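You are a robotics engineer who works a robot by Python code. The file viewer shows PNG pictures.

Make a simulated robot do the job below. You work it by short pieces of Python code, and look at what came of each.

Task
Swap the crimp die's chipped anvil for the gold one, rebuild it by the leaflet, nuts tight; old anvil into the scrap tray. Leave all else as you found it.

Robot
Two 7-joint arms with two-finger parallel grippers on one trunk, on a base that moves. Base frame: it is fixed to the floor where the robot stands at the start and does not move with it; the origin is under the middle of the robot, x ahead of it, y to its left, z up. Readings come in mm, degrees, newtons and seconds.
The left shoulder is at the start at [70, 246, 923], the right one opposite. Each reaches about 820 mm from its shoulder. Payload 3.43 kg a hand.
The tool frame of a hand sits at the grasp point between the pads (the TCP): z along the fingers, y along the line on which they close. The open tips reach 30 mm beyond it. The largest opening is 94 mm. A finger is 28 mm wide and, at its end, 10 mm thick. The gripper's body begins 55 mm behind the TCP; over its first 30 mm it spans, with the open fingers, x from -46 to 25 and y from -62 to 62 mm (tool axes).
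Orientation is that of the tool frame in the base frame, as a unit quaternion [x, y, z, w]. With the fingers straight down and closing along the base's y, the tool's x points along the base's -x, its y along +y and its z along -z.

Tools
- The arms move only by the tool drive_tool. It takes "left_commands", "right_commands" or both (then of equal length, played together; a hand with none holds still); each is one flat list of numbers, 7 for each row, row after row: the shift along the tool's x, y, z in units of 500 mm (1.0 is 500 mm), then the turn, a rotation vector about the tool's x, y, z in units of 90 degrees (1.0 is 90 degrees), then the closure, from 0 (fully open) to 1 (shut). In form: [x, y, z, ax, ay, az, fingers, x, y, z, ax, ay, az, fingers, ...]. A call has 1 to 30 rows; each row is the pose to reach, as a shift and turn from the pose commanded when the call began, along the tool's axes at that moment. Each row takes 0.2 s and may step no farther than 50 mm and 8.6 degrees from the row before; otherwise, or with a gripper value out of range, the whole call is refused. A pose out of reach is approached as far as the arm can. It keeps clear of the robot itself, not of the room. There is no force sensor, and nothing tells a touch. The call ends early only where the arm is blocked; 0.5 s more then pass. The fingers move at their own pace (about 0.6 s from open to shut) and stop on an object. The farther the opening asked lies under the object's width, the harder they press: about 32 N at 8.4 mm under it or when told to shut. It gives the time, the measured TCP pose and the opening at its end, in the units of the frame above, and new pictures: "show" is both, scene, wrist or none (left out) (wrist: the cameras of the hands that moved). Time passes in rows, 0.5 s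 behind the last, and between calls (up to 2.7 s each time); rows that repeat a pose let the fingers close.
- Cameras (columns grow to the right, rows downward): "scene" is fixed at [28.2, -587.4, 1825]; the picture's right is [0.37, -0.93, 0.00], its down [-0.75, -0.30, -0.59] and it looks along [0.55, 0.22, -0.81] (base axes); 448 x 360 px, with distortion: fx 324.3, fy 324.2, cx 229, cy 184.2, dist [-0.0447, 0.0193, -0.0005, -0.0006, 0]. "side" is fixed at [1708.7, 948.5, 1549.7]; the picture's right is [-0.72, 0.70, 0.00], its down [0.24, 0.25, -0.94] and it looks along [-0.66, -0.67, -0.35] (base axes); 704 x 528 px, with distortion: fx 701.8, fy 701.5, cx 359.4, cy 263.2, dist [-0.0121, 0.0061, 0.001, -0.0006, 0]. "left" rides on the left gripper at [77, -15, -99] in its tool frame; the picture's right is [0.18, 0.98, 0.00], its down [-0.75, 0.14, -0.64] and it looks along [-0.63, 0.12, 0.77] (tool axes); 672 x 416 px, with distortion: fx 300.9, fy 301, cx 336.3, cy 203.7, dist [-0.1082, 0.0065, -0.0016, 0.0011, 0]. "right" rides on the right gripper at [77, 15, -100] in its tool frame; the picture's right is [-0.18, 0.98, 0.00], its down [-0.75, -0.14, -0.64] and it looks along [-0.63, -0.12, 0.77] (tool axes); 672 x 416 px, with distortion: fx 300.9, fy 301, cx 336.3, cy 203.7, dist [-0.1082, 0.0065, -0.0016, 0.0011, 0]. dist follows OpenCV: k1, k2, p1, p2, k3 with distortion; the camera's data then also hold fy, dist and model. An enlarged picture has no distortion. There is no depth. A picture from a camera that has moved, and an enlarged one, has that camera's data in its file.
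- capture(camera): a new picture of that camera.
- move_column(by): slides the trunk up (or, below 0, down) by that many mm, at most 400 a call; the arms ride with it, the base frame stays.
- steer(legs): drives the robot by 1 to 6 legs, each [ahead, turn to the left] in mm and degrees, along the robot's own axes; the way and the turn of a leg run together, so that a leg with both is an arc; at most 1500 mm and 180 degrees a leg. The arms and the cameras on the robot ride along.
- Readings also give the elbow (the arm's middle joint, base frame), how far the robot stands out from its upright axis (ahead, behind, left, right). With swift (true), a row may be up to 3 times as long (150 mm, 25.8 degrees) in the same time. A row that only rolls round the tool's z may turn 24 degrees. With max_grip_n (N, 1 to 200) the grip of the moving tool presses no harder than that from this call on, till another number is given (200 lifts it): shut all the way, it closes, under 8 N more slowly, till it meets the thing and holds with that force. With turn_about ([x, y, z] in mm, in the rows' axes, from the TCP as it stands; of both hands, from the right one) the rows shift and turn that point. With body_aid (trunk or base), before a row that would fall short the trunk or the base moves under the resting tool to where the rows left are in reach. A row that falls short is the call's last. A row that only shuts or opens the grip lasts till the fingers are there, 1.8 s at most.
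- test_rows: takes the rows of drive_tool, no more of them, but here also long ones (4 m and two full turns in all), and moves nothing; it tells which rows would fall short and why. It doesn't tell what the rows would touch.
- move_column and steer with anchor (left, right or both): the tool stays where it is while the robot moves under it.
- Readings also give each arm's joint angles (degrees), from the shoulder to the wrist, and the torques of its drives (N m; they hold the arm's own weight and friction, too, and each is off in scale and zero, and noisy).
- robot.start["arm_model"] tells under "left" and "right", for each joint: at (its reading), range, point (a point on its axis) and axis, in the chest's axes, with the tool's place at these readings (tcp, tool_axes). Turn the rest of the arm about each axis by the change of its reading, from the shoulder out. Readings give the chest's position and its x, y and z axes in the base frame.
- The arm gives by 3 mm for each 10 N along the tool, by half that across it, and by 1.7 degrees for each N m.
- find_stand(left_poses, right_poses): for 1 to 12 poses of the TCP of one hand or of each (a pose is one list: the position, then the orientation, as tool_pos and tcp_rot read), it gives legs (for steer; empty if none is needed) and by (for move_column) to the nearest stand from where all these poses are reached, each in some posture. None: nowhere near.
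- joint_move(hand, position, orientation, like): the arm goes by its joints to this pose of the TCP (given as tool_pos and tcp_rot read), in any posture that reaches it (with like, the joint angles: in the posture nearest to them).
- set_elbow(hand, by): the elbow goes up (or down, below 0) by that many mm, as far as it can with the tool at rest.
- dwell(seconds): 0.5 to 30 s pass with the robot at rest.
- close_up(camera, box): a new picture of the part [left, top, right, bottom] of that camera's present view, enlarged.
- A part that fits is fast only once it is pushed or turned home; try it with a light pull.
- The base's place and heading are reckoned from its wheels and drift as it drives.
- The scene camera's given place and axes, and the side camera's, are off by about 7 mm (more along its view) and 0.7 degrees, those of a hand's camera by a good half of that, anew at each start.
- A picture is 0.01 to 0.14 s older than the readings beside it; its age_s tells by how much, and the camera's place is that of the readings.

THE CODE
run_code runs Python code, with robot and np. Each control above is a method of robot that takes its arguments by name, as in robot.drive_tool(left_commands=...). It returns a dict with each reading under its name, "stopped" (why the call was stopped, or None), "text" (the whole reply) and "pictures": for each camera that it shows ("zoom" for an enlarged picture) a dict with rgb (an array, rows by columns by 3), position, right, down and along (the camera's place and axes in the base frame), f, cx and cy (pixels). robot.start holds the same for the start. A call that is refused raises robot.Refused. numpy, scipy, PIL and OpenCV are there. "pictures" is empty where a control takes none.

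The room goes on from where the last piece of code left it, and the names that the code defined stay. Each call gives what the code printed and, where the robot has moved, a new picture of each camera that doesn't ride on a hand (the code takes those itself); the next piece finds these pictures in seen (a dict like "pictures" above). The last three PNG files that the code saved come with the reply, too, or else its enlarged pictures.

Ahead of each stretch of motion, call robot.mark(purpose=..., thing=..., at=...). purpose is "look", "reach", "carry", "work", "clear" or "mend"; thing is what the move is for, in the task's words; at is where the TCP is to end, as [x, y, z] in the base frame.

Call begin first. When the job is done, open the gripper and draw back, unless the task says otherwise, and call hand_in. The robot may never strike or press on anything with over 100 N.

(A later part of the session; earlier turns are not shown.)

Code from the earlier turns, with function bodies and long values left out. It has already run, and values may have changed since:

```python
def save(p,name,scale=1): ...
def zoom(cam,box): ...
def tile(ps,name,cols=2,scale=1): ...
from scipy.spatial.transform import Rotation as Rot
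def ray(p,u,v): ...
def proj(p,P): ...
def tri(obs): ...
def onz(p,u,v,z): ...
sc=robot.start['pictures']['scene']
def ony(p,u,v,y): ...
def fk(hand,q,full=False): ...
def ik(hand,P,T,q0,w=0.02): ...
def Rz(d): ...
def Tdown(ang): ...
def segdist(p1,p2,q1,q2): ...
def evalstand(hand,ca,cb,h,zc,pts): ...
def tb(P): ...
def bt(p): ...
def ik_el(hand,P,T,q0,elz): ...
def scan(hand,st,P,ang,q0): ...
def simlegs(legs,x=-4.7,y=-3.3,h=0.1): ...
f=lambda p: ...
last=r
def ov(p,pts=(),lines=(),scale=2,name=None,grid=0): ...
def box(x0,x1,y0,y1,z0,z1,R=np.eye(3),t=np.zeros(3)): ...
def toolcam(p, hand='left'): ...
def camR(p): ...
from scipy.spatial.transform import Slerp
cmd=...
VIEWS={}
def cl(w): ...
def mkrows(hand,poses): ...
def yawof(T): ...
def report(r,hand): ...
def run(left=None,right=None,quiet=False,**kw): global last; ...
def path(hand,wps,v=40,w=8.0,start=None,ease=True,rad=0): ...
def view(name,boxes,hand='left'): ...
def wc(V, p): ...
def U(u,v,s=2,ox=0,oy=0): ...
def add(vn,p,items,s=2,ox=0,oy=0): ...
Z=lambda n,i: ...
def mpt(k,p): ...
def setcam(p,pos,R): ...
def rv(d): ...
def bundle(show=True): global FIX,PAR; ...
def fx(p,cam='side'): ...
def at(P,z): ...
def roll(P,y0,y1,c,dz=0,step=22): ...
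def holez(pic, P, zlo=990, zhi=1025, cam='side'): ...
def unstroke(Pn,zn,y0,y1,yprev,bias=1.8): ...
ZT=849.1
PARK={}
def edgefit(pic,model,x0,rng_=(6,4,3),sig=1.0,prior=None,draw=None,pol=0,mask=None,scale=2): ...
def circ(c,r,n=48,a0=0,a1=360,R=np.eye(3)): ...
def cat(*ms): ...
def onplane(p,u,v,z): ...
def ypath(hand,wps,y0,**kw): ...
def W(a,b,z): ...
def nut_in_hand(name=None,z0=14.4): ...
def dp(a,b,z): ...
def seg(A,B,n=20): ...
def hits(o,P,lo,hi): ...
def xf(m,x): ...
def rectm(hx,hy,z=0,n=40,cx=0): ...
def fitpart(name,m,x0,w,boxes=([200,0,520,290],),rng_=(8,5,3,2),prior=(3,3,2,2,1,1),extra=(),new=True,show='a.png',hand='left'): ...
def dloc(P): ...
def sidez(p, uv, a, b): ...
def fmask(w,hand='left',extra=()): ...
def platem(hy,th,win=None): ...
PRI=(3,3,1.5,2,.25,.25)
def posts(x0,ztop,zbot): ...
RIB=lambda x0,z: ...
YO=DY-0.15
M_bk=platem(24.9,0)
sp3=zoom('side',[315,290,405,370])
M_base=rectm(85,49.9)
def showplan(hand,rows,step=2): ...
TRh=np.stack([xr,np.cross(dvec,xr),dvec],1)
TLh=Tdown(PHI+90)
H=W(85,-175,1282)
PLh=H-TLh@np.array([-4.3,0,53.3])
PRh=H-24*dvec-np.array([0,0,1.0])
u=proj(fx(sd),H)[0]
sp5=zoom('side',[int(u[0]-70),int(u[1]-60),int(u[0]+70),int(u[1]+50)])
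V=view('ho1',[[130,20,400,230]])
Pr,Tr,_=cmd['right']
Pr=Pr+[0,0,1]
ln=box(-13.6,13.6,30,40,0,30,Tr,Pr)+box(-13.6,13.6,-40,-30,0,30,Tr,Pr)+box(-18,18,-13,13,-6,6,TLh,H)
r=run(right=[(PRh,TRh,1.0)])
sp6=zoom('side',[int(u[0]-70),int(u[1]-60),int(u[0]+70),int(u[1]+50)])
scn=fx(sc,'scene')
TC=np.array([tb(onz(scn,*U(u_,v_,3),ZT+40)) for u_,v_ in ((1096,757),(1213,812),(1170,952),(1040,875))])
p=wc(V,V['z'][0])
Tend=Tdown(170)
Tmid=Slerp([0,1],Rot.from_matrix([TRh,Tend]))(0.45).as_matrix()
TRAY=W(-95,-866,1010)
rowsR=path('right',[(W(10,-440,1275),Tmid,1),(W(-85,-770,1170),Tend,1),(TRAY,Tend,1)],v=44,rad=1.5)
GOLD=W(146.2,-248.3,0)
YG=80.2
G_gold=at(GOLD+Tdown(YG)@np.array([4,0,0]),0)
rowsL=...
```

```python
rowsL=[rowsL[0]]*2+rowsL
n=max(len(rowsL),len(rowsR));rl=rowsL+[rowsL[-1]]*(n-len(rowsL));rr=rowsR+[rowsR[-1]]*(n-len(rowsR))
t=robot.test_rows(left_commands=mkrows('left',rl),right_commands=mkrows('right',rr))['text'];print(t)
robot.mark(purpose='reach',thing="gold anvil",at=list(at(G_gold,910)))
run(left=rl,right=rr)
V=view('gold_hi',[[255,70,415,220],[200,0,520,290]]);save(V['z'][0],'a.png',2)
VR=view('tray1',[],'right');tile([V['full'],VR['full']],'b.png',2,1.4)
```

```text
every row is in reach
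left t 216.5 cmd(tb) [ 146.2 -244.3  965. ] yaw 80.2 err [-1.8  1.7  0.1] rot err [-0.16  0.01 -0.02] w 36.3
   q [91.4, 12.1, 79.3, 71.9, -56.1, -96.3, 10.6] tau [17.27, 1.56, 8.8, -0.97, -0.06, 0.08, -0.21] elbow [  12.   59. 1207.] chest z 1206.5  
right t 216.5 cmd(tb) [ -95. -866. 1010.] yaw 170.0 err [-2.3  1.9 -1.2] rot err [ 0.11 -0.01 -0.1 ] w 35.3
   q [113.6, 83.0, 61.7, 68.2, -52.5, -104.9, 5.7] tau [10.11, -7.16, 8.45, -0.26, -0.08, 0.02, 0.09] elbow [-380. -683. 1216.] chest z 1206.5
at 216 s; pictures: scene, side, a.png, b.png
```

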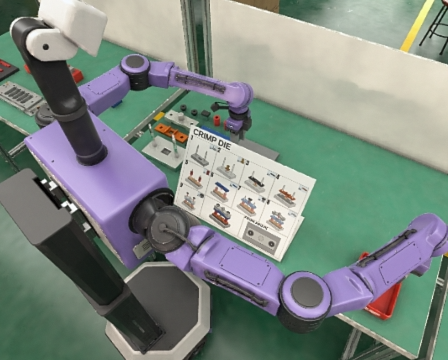

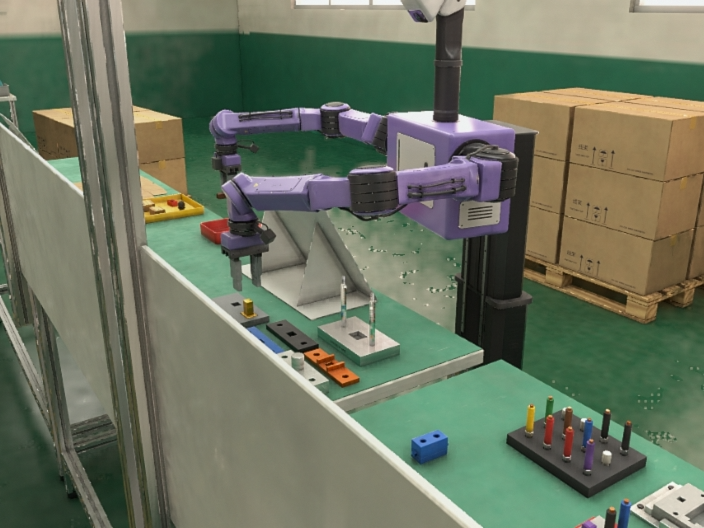

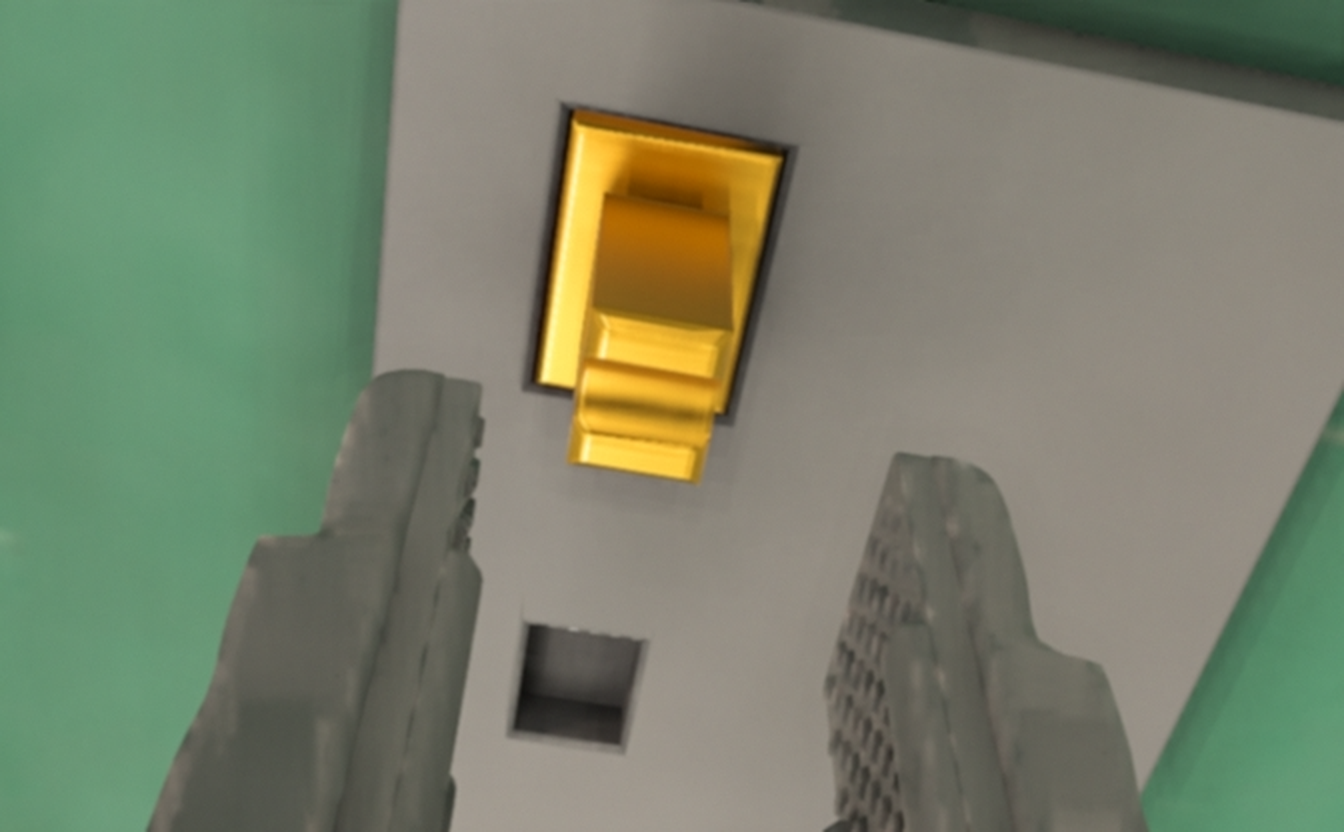

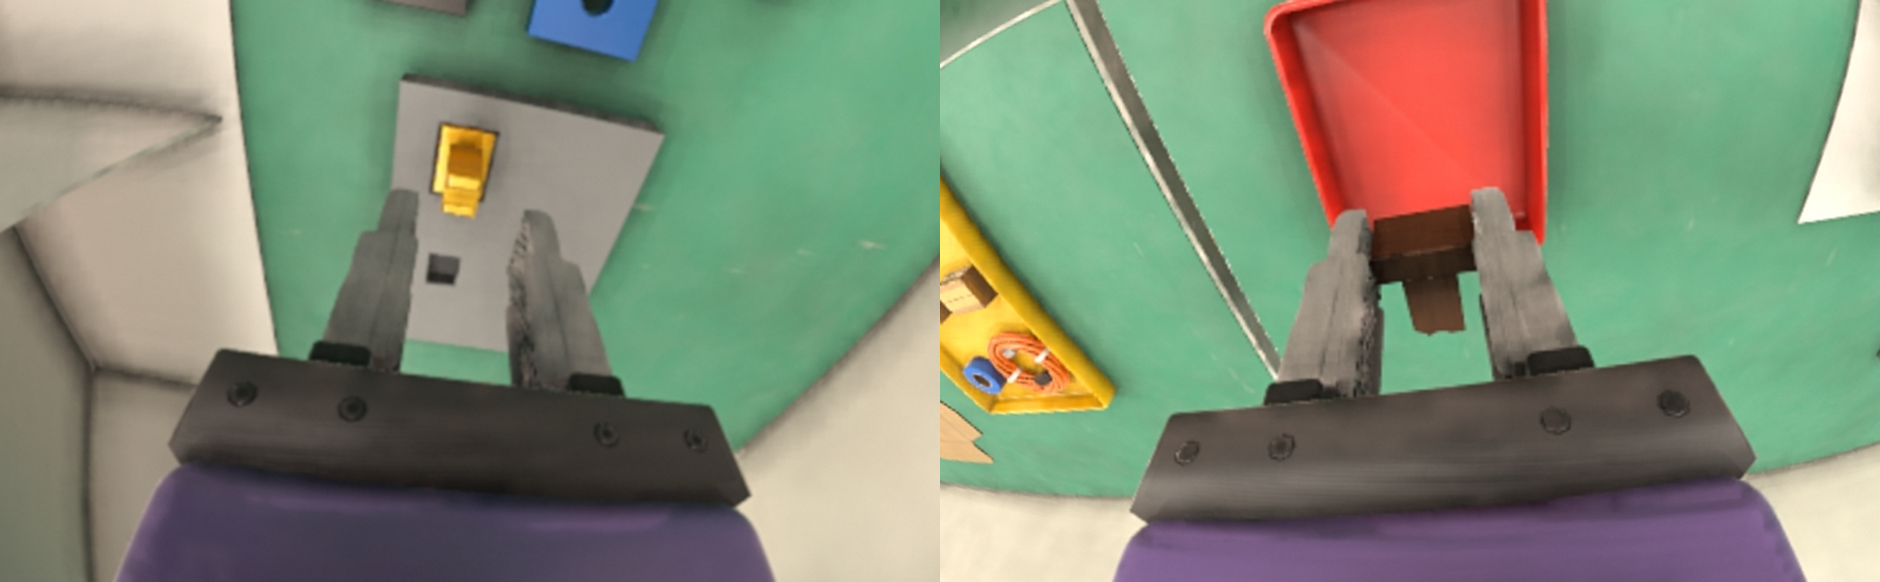

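```python
p=toolcam(Z('gold_hi',0))
for z in (97,99,101): print(z,[onz(p,*U(*uv),z)[:2].round(1) for uv in ((571,123),(784,155),(534,383),(724,413))])
V=VIEWS['gold_hi'];V['z']=V['z'][::-1]
xh=fitpart('gold_hi',rectm(84.9,64.9),[-54,30,100.8,0,0,0],36,prior=(5,5,3,2,.2,.2),new=False,extra=[((-16,-10,60),(8,10,100))],show='b.png');V['z']=V['z'][::-1]
M_fl=rectm(17.9,12.9,n=30)
xg=fitpart('gold_hi',M_fl,[-4,0,99,0,0,0],36,prior=(5,5,3,2,.2,.2),new=False,extra=[((-15.5,-9,64),(7.5,9,98))])
```

```text
97 [array([ 14. , -14.8]), array([14.9, 11.3]), array([-21.2, -14.9]), array([-20.9,  11.1])]
99 [array([ 13.3, -14.8]), array([14.2, 11.5]), array([-22.2, -14.9]), array([-21.9,  11.3])]
101 [array([ 12.6, -14.9]), array([13.5, 11.8]), array([-23.3, -14.9]), array([-23. ,  11.6])]
gold_hi x,y,z,yaw,pitch,roll in tool [-54.23  28.13  99.82   0.11   0.03  -0.  ] (67, 67, 0.01)
gold_hi x,y,z,yaw,pitch,roll in tool [ -5.04  -1.5  101.    -0.75   0.03   0.02] (59, 58, 0.19)
at 216 s; pictures: b.png, a.png
```

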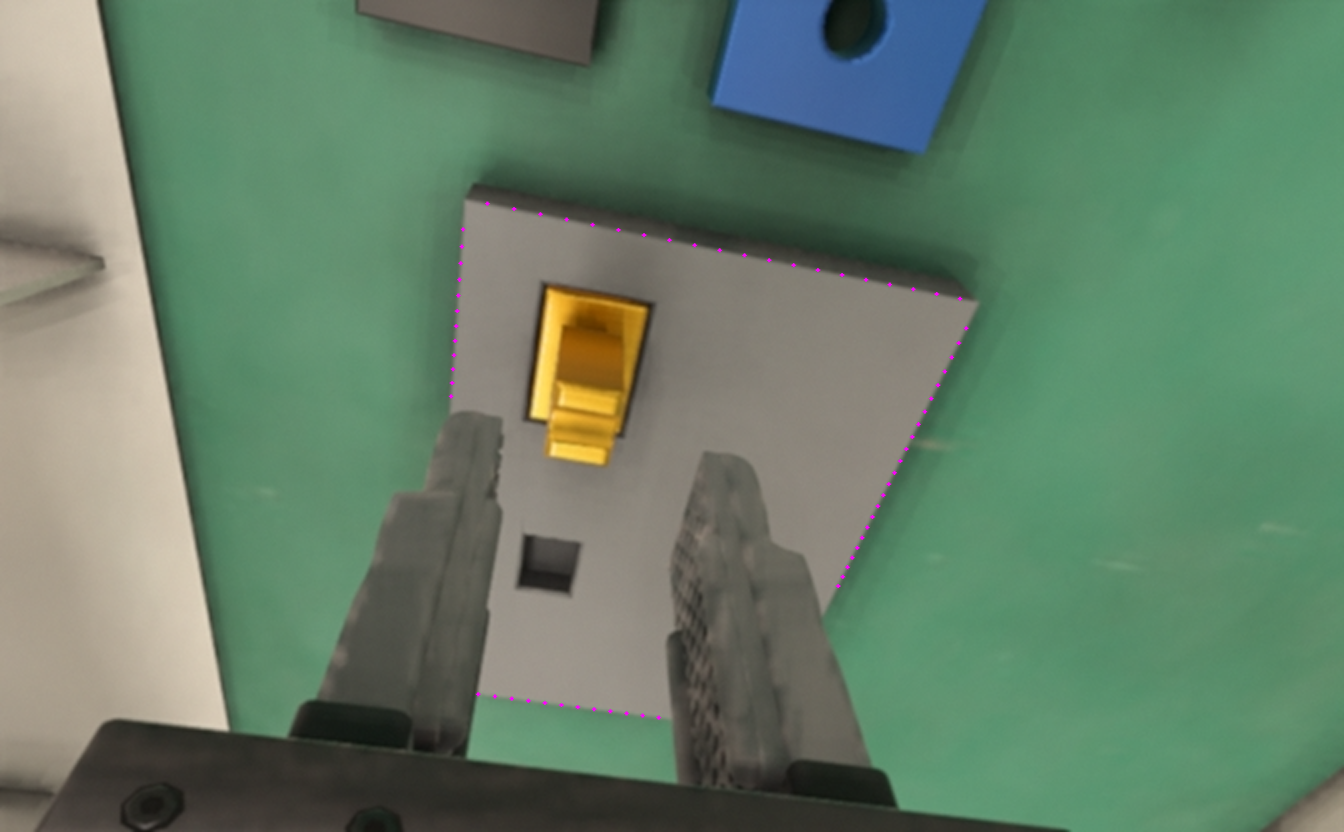

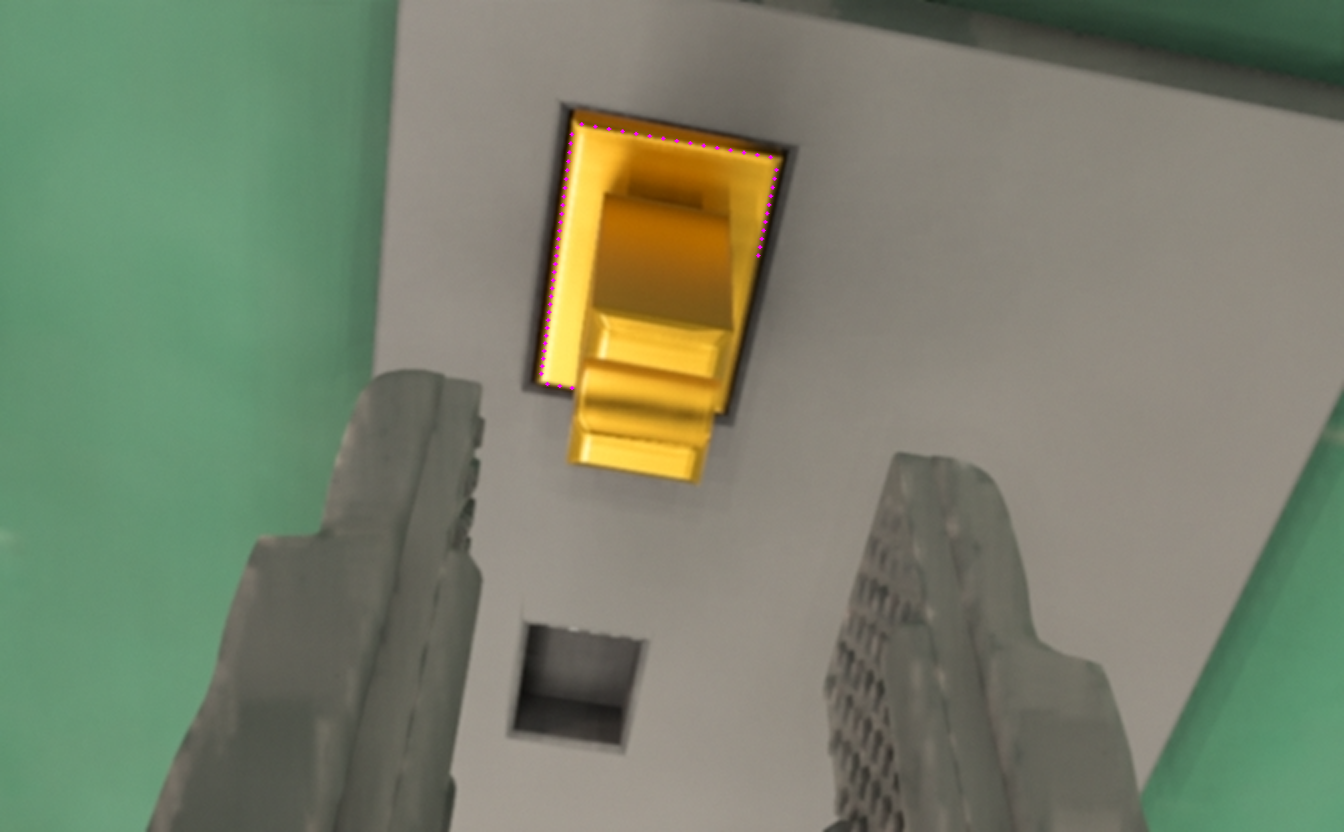

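```python
G_gold=at(cmd['left'][0]+Tdown(YG)@np.array([0.2,-1.8,0]),911)
run(ypath('left',[(G_gold+[0,0,14],YG,cl(34),16),(G_gold,YG,cl(34),8)],YG),quiet=True)
V=view('gold_open',[[255,90,415,240]]);p=toolcam(V['z'][0])
M_fl=cat(seg((-18,13,0),(18,13,0),30),seg((-18,-13,0),(18,-13,0),30),seg((18,-13,0),(18,13,0),20),seg((-18,-13,0),(-18,13,0),20))
STEM=lambda x0,z:[((x0-11,-8.8,z-33),(x0+11,8.8,z-1))]
x=fitpart('gold_open',M_fl,[-4,0,44,0,0,0],34,prior=(3,3,1,2,.2,.2),new=False,extra=STEM(-4,44),rng_=(8,4,2))
```

```text
gold_open x,y,z,yaw,pitch,roll in tool [-5.88  0.95 47.7  -1.36  0.84  0.02] (69, 62, 0.36)
at 218 s; pictures: scene, side, a.png
```

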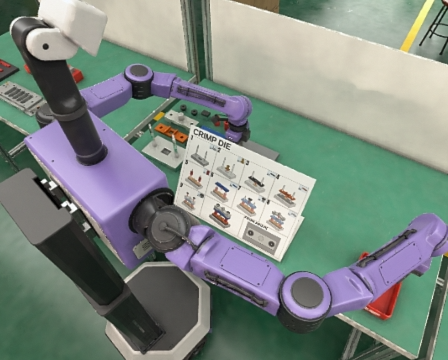

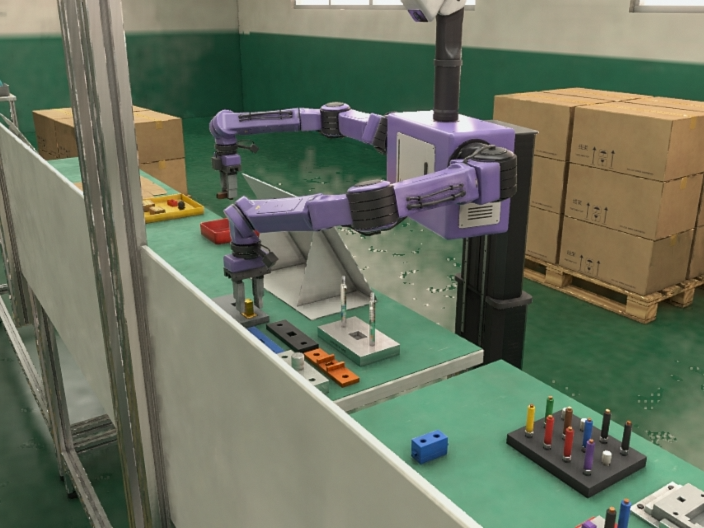

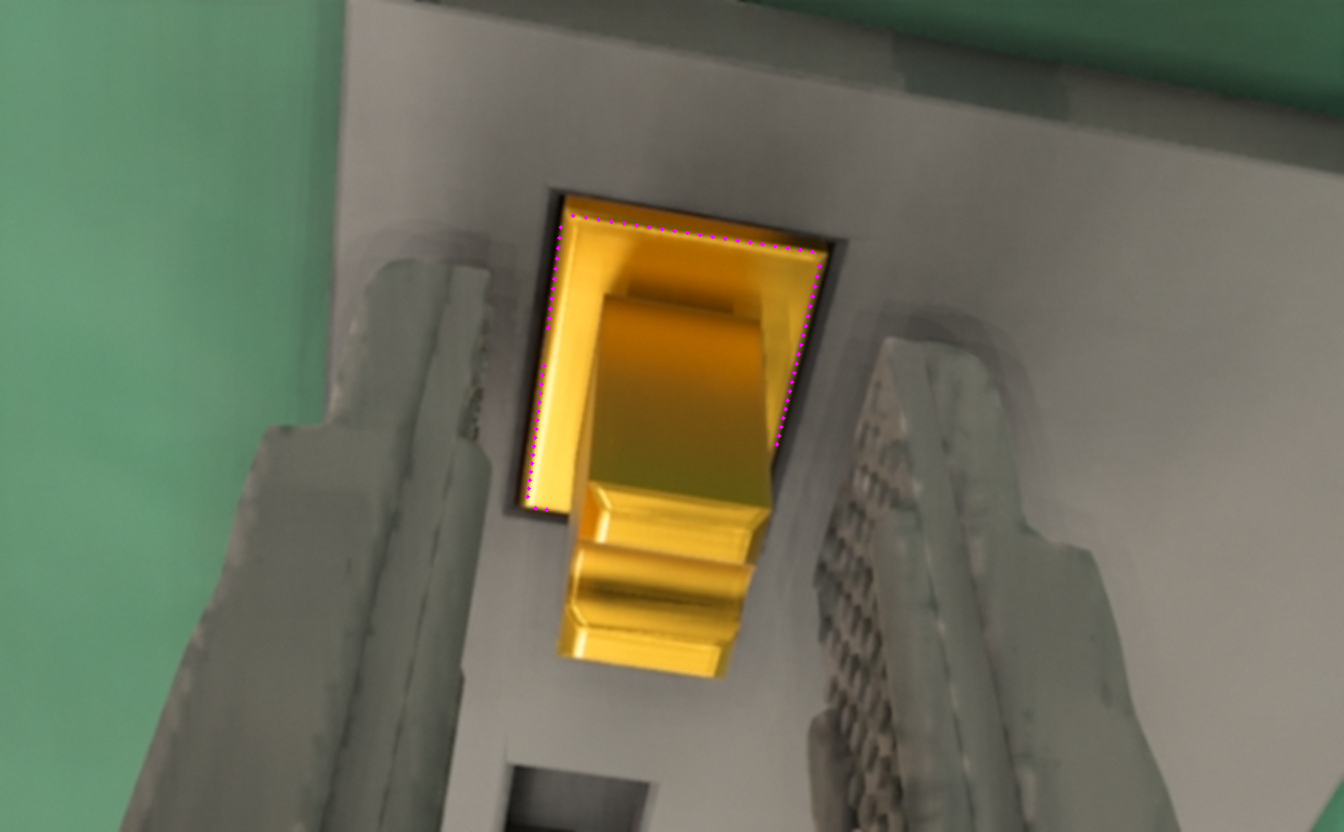

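```python
cs=[onz(p,*U(*uv),44.3)[:2] for uv in ((562,208),(830,252),(521,510),(605,296),(761,321))];print(np.round(cs,1))
yoff=(cs[3][1]+cs[4][1])/2;print(yoff)
G_gold=G_gold+Tdown(YG)@np.array([0,yoff,0])
r=run([(G_gold,Tdown(YG),cl(34)),(G_gold,Tdown(YG),1.0)])
G_in=dp(0.3,4.0,873.2+44)
robot.mark(purpose='carry',thing="gold anvil",at=list(G_in))
rows=ypath('left',[(G_gold+[0,0,15],YG,1,5),(G_gold+[0,0,62],YG,1,22),(W(125,-100,1000),YO,1),(dp(62,4,985),YO,1),(at(G_in,975),YO,1,25),(at(G_in,950),YO,1,12)],YG,rad=0.6)
run(rows)
V=view('gold_pre',[[200,0,520,290],[265,90,405,250]]);tile(V['z'],'a.png',1,2)
sp7=zoom('side',[325,300,395,355]);save(sp7,'b.png',1.6)
```

```text
[[ 13.9 -12.6]
 [ 14.2  13.6]
 [-22.1 -12.1]
 [  5.4  -7.1]
 [  5.6   8.7]]
0.7755761326962789
left t 218.9 cmd(tb) [ 145.2 -244.1  911. ] yaw 80.2 err [-1.8  0.5  1. ] rot err [-0.09 -0.07 -0.02] w 15.5
   q [85.0, 11.1, 79.2, 69.6, -63.1, -92.1, 8.5] tau [16.97, 1.14, 8.62, -0.02, -0.05, 0.19, -0.17] elbow [  10.   58. 1176.] chest z 1207.2  
left t 223.0 cmd(tb) [  7.6   4.  950. ] yaw 79.6 err [-1.5  1.4  1.6] rot err [ 0.16 -0.01 -0.  ] w 15.5
   q [94.1, 69.0, 72.6, 133.3, -69.8, -94.9, 15.0] tau [9.02, 1.05, 7.92, 0.51, -0.13, 0.19, -0.25] elbow [ -98.  317. 1210.] chest z 1207.8
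at 223 s; pictures: scene, side, a.png, b.png
```

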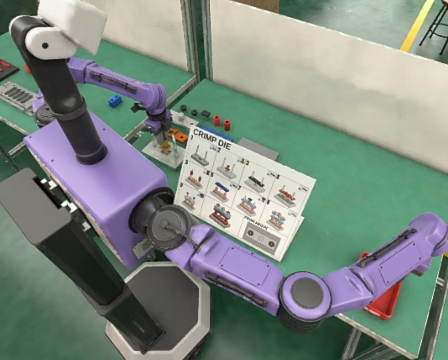

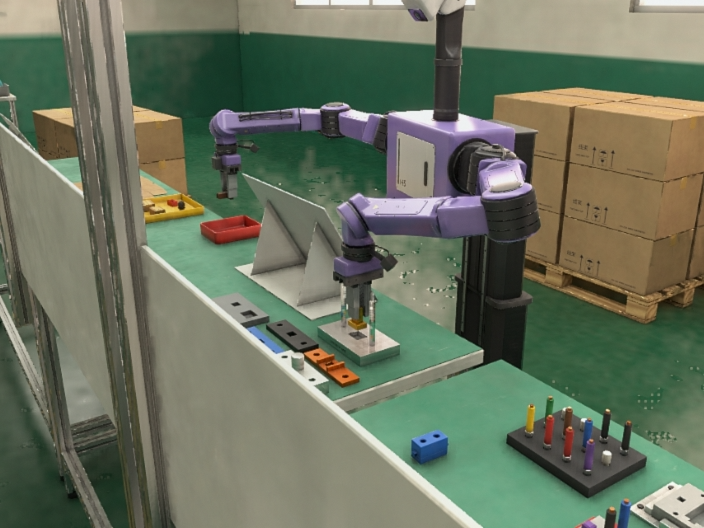

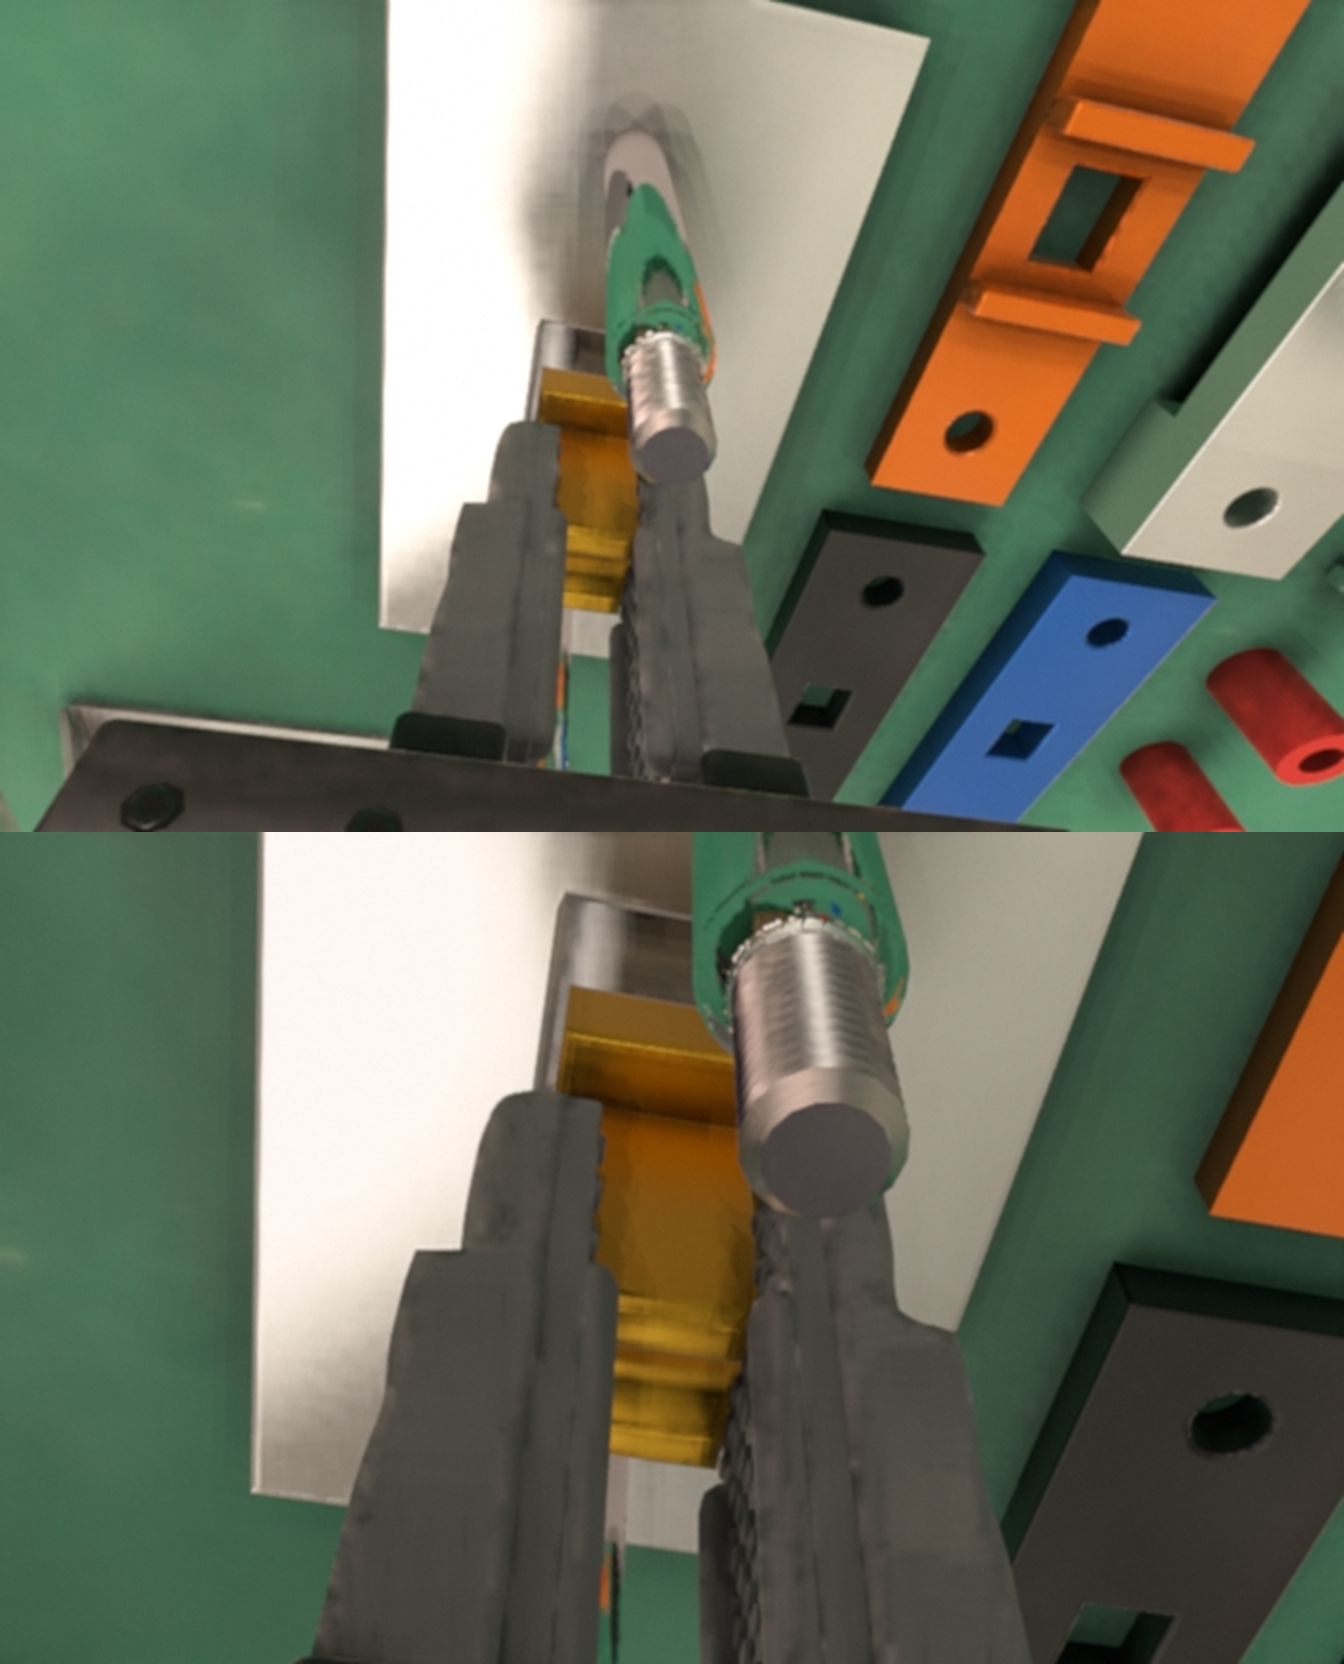

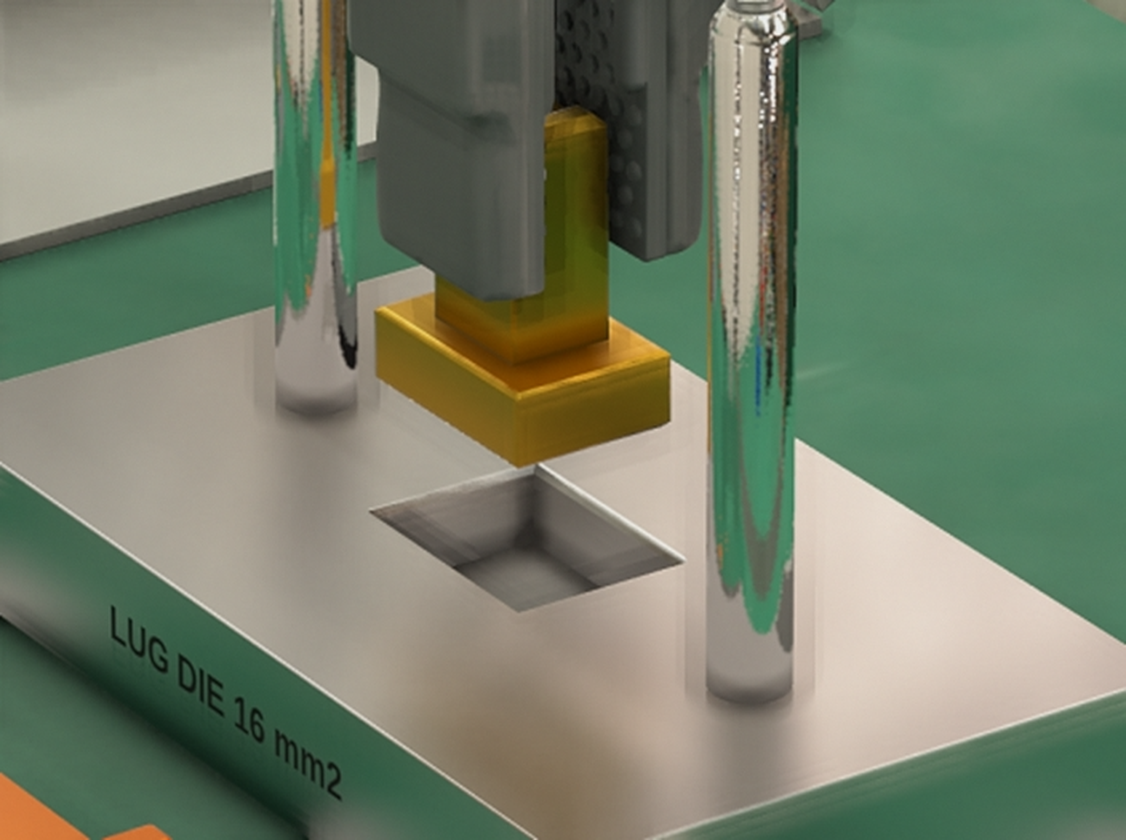

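```python
xb=fitpart('gold_pre',M_base,[-4,0,77,0,0,0],16,prior=PRI,extra=posts(-4,-42,76)+[((-23,-14,10),(15,14,57))],new=False,rng_=(8,4,2))
p=toolcam(Z('gold_pre',1))
print('flange bottom corner',onz(p,*U(570,986,2,0,832),56.3),'top',onz(p,*U(563,1034,2,0,832),44.3),'pocket corner',onz(p,*U(566,893,2,0,832),xb[2]))
sp=fx(sp7)
for z in (893.5,894.5,895.5): print(z,[dloc(onz(sp,*U(*uv,1.6),z))[:2].round(1) for uv in ((377,375),(520,468),(670,421))])
print('pocket',[dloc(onz(sp,*U(*uv,1.6),873.2))[:2].round(1) for uv in ((369,510),(520,611),(686,561),(537,463))])
```

```text
gold_pre x,y,z,yaw,pitch,roll in tool [-4.78 -0.72 78.21  0.13 -0.29  0.02] (72, 72, 0.01)
flange bottom corner [ 12.78 -13.02  56.3 ] top [ 13.01 -13.05  44.3 ] pocket corner [ 14.19 -15.    78.21]
893.5 [array([ 12.4, -20.1]), array([12.3, 16.3]), array([-13.5,  15.5])]
894.5 [array([ 13.5, -18.3]), array([13.5, 18.1]), array([-12.3,  17.2])]
895.5 [array([ 14.7, -16.5]), array([14.6, 19.8]), array([-11.1,  19. ])]
pocket [array([ 14.4, -19.4]), array([14.3, 19.2]), array([-13.7,  19.2]), array([-13.9, -18.8])]
at 223 s; pictures: a.png
```

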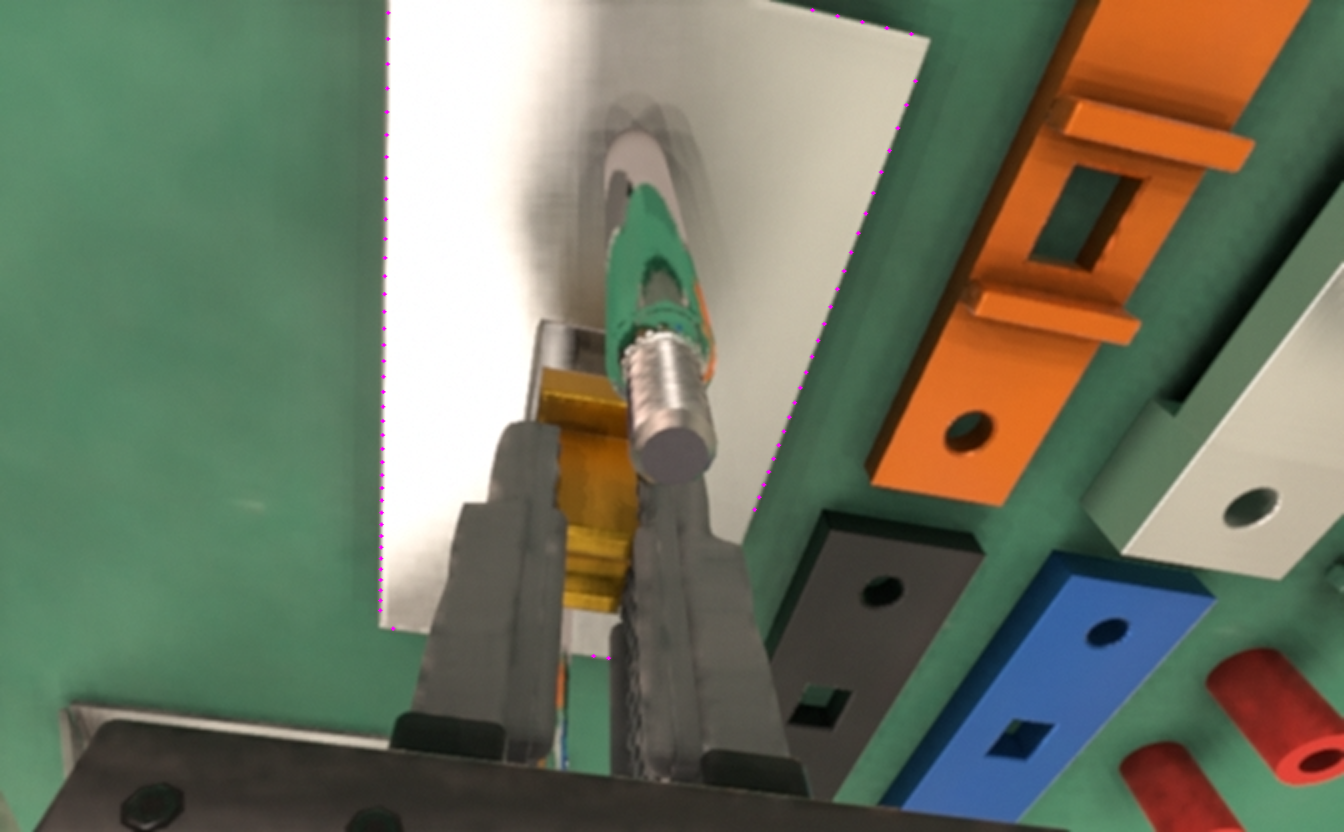

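```python
Pg=cmd['left'][0]+Tdown(YO)@np.array([0.3,-0.6,0]);YI=YO-0.1
run(ypath('left',[(at(Pg,931),YI,1,7)],YO),quiet=True)
xb=fitpart('gold_pre2',M_base,[-5,0,59,0,0,0],16,boxes=[[200,0,520,290],[265,90,405,250]],prior=PRI,extra=posts(-5,-61,58)+[((-23,-14,10),(15,14,57))],rng_=(8,4,2),show=None)
sp7=zoom('side',[325,300,395,355]);save(sp7,'b.png',1.6)
```

```text
gold_pre2 x,y,z,yaw,pitch,roll in tool [-5.55 -0.64 58.74  0.1  -0.4   0.01] (67, 67, 0.01)
at 224 s; pictures: scene, side, b.png
```

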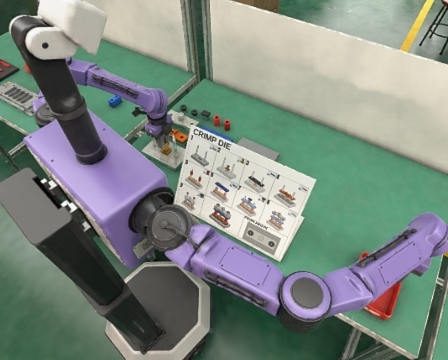

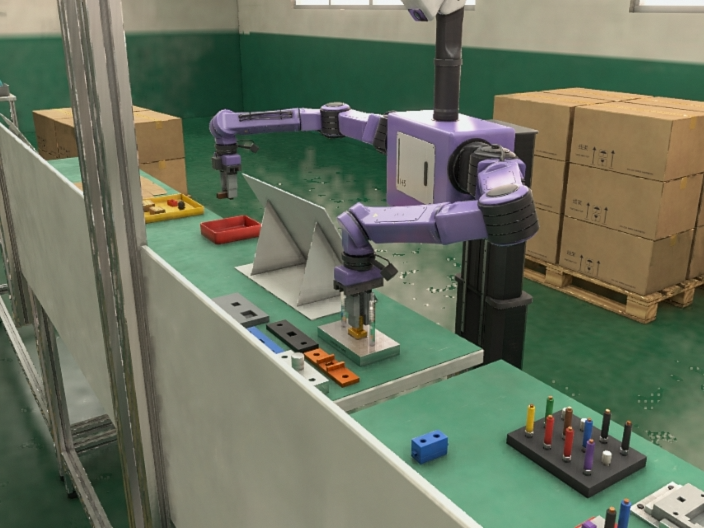

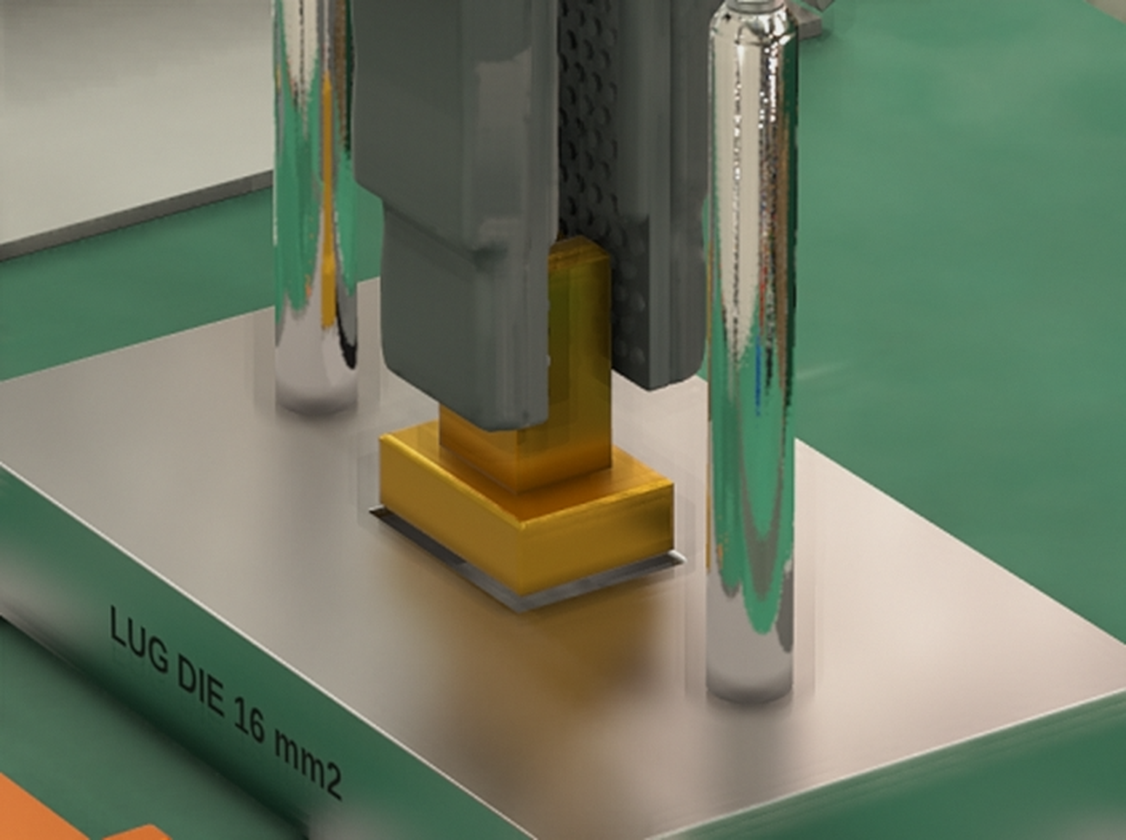

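```python
Pg=cmd['left'][0]+Tdown(YI)@np.array([-0.3,-0.45,0])
robot.mark(purpose='carry',thing="gold anvil",at=list(at(Pg,915)))
run([(at(Pg,930.5),Tdown(YI),1.0)]+[(at(Pg,z),Tdown(YI),1.0) for z in (928,925,922,919,916.5,914.8)])
xb=fitpart('gold_in',M_base,[-5,0,44.3,0,0,0],16,boxes=[[200,0,520,290],[265,90,405,250]],prior=PRI,extra=posts(-5,-75,44)+[((-23,-14,10),(15,14,44))],rng_=(8,4,2),show=None)
sp7=zoom('side',[325,300,395,355]);save(sp7,'b.png',1.6)
```

```text
left t 226.0 cmd(tb) [  6.6   4.  914.8] yaw 79.5 err [-0.6  1.2  3.5] rot err [ 0.06 -0.25  0.1 ] w 15.5
   q [90.1, 68.0, 71.0, 131.9, -76.1, -90.7, 13.9] tau [7.87, 0.1, 6.06, 0.88, 0.18, 0.47, -0.24] elbow [ -93.  316. 1193.] chest z 1204.0  
gold_in x,y,z,yaw,pitch,roll in tool [-4.5   0.34 45.57  0.12 -0.31  0.03] (67, 67, 0.02)
at 226 s; pictures: scene, side, b.png
```

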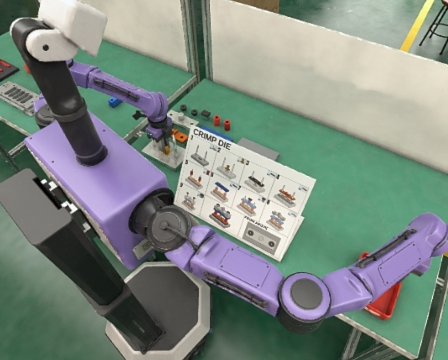

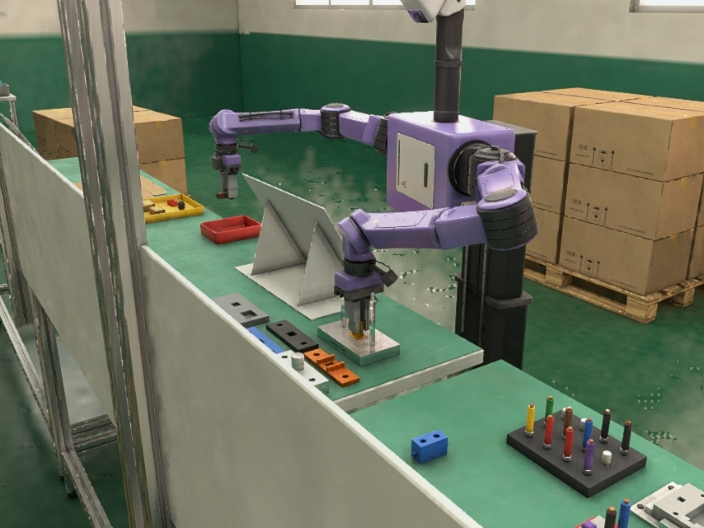

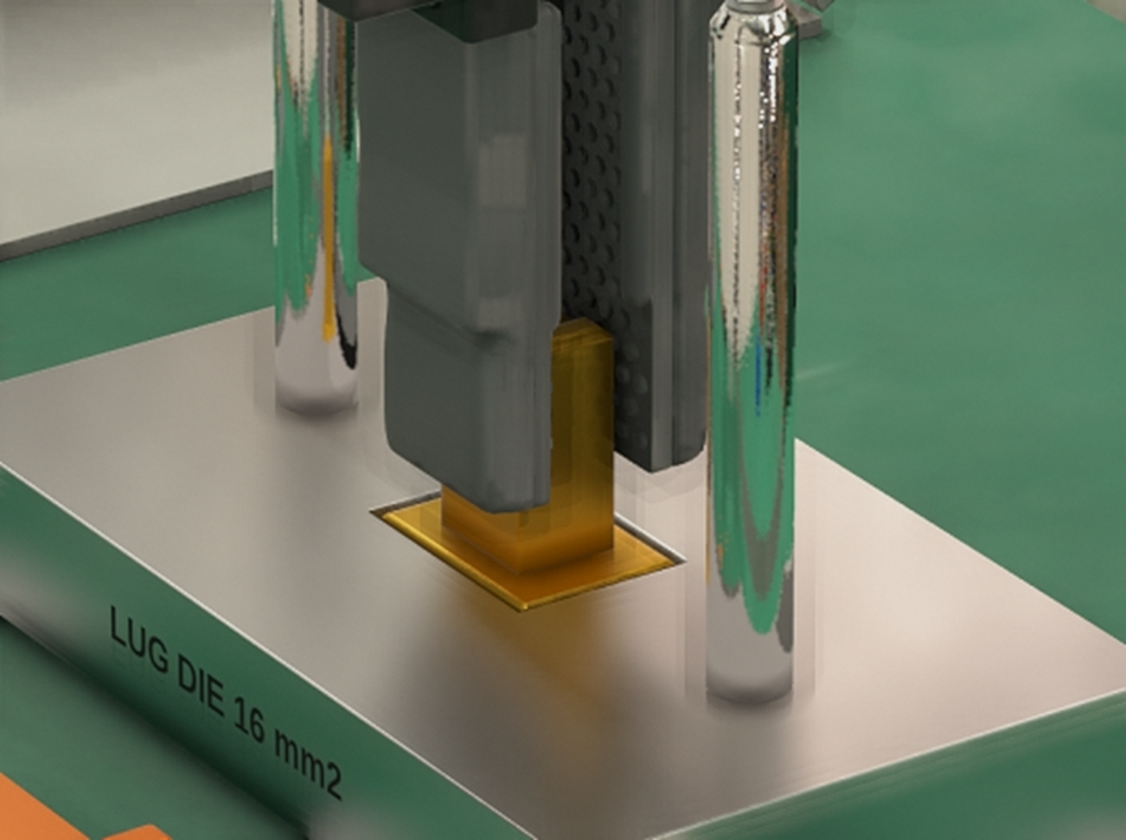

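```python
P=cmd['left'][0].copy()
robot.mark(purpose='clear',thing="gold anvil",at=list(at(P,972)))
run([(at(P,917),Tdown(YI),1.0),(at(P,917),Tdown(YI),cl(34))],quiet=True)
def parked(name,key,want,yaw):
    x=VIEWS[name]['fit'];return PARK[key]+Tdown(yaw)@(x[:3]-np.array(want))
Q=parked('bk_park','bk',(-4.5,0,20.6),YO)
robot.mark(purpose='reach',thing="crimp die's black plate",at=list(Q))
run(ypath('left',[(at(P,972),YO,cl(36),20),(dp(70,-5,972),YO,cl(55)),(Q+[0,0,40],YO,cl(64)),(Q+[0,0,12],YO,cl(64),20),(Q,YO,cl(64),8)],YI,rad=0.6))
x=fitpart('bk_re',M_bk,[-4.5,0,20.6,0,0,0],64,prior=PRI,rng_=(5,3,2))
sp8=zoom('side',[315,290,405,370]);tile([sp3,sp8],'b.png',2,1.3)
```

```text
left t 230.1 cmd(tb) [ 110.8 -104.5  880.7] yaw 79.6 err [-2.2 -0.1 -0.6] rot err [-0.03 -0.32 -0.  ] w 64.3
   q [84.0, 38.5, 75.5, 98.5, -72.8, -86.5, 8.7] tau [14.6, 1.82, 8.86, 0.66, -0.08, 0.12, -0.22] elbow [ -10.  192. 1174.] chest z 1206.4  
bk_re x,y,z,yaw,pitch,roll in tool [-4.58 -0.46 20.64 -0.04  0.03 -0.  ] (92, 92, 0.01)
at 230 s; pictures: scene, side, a.png, b.png
```

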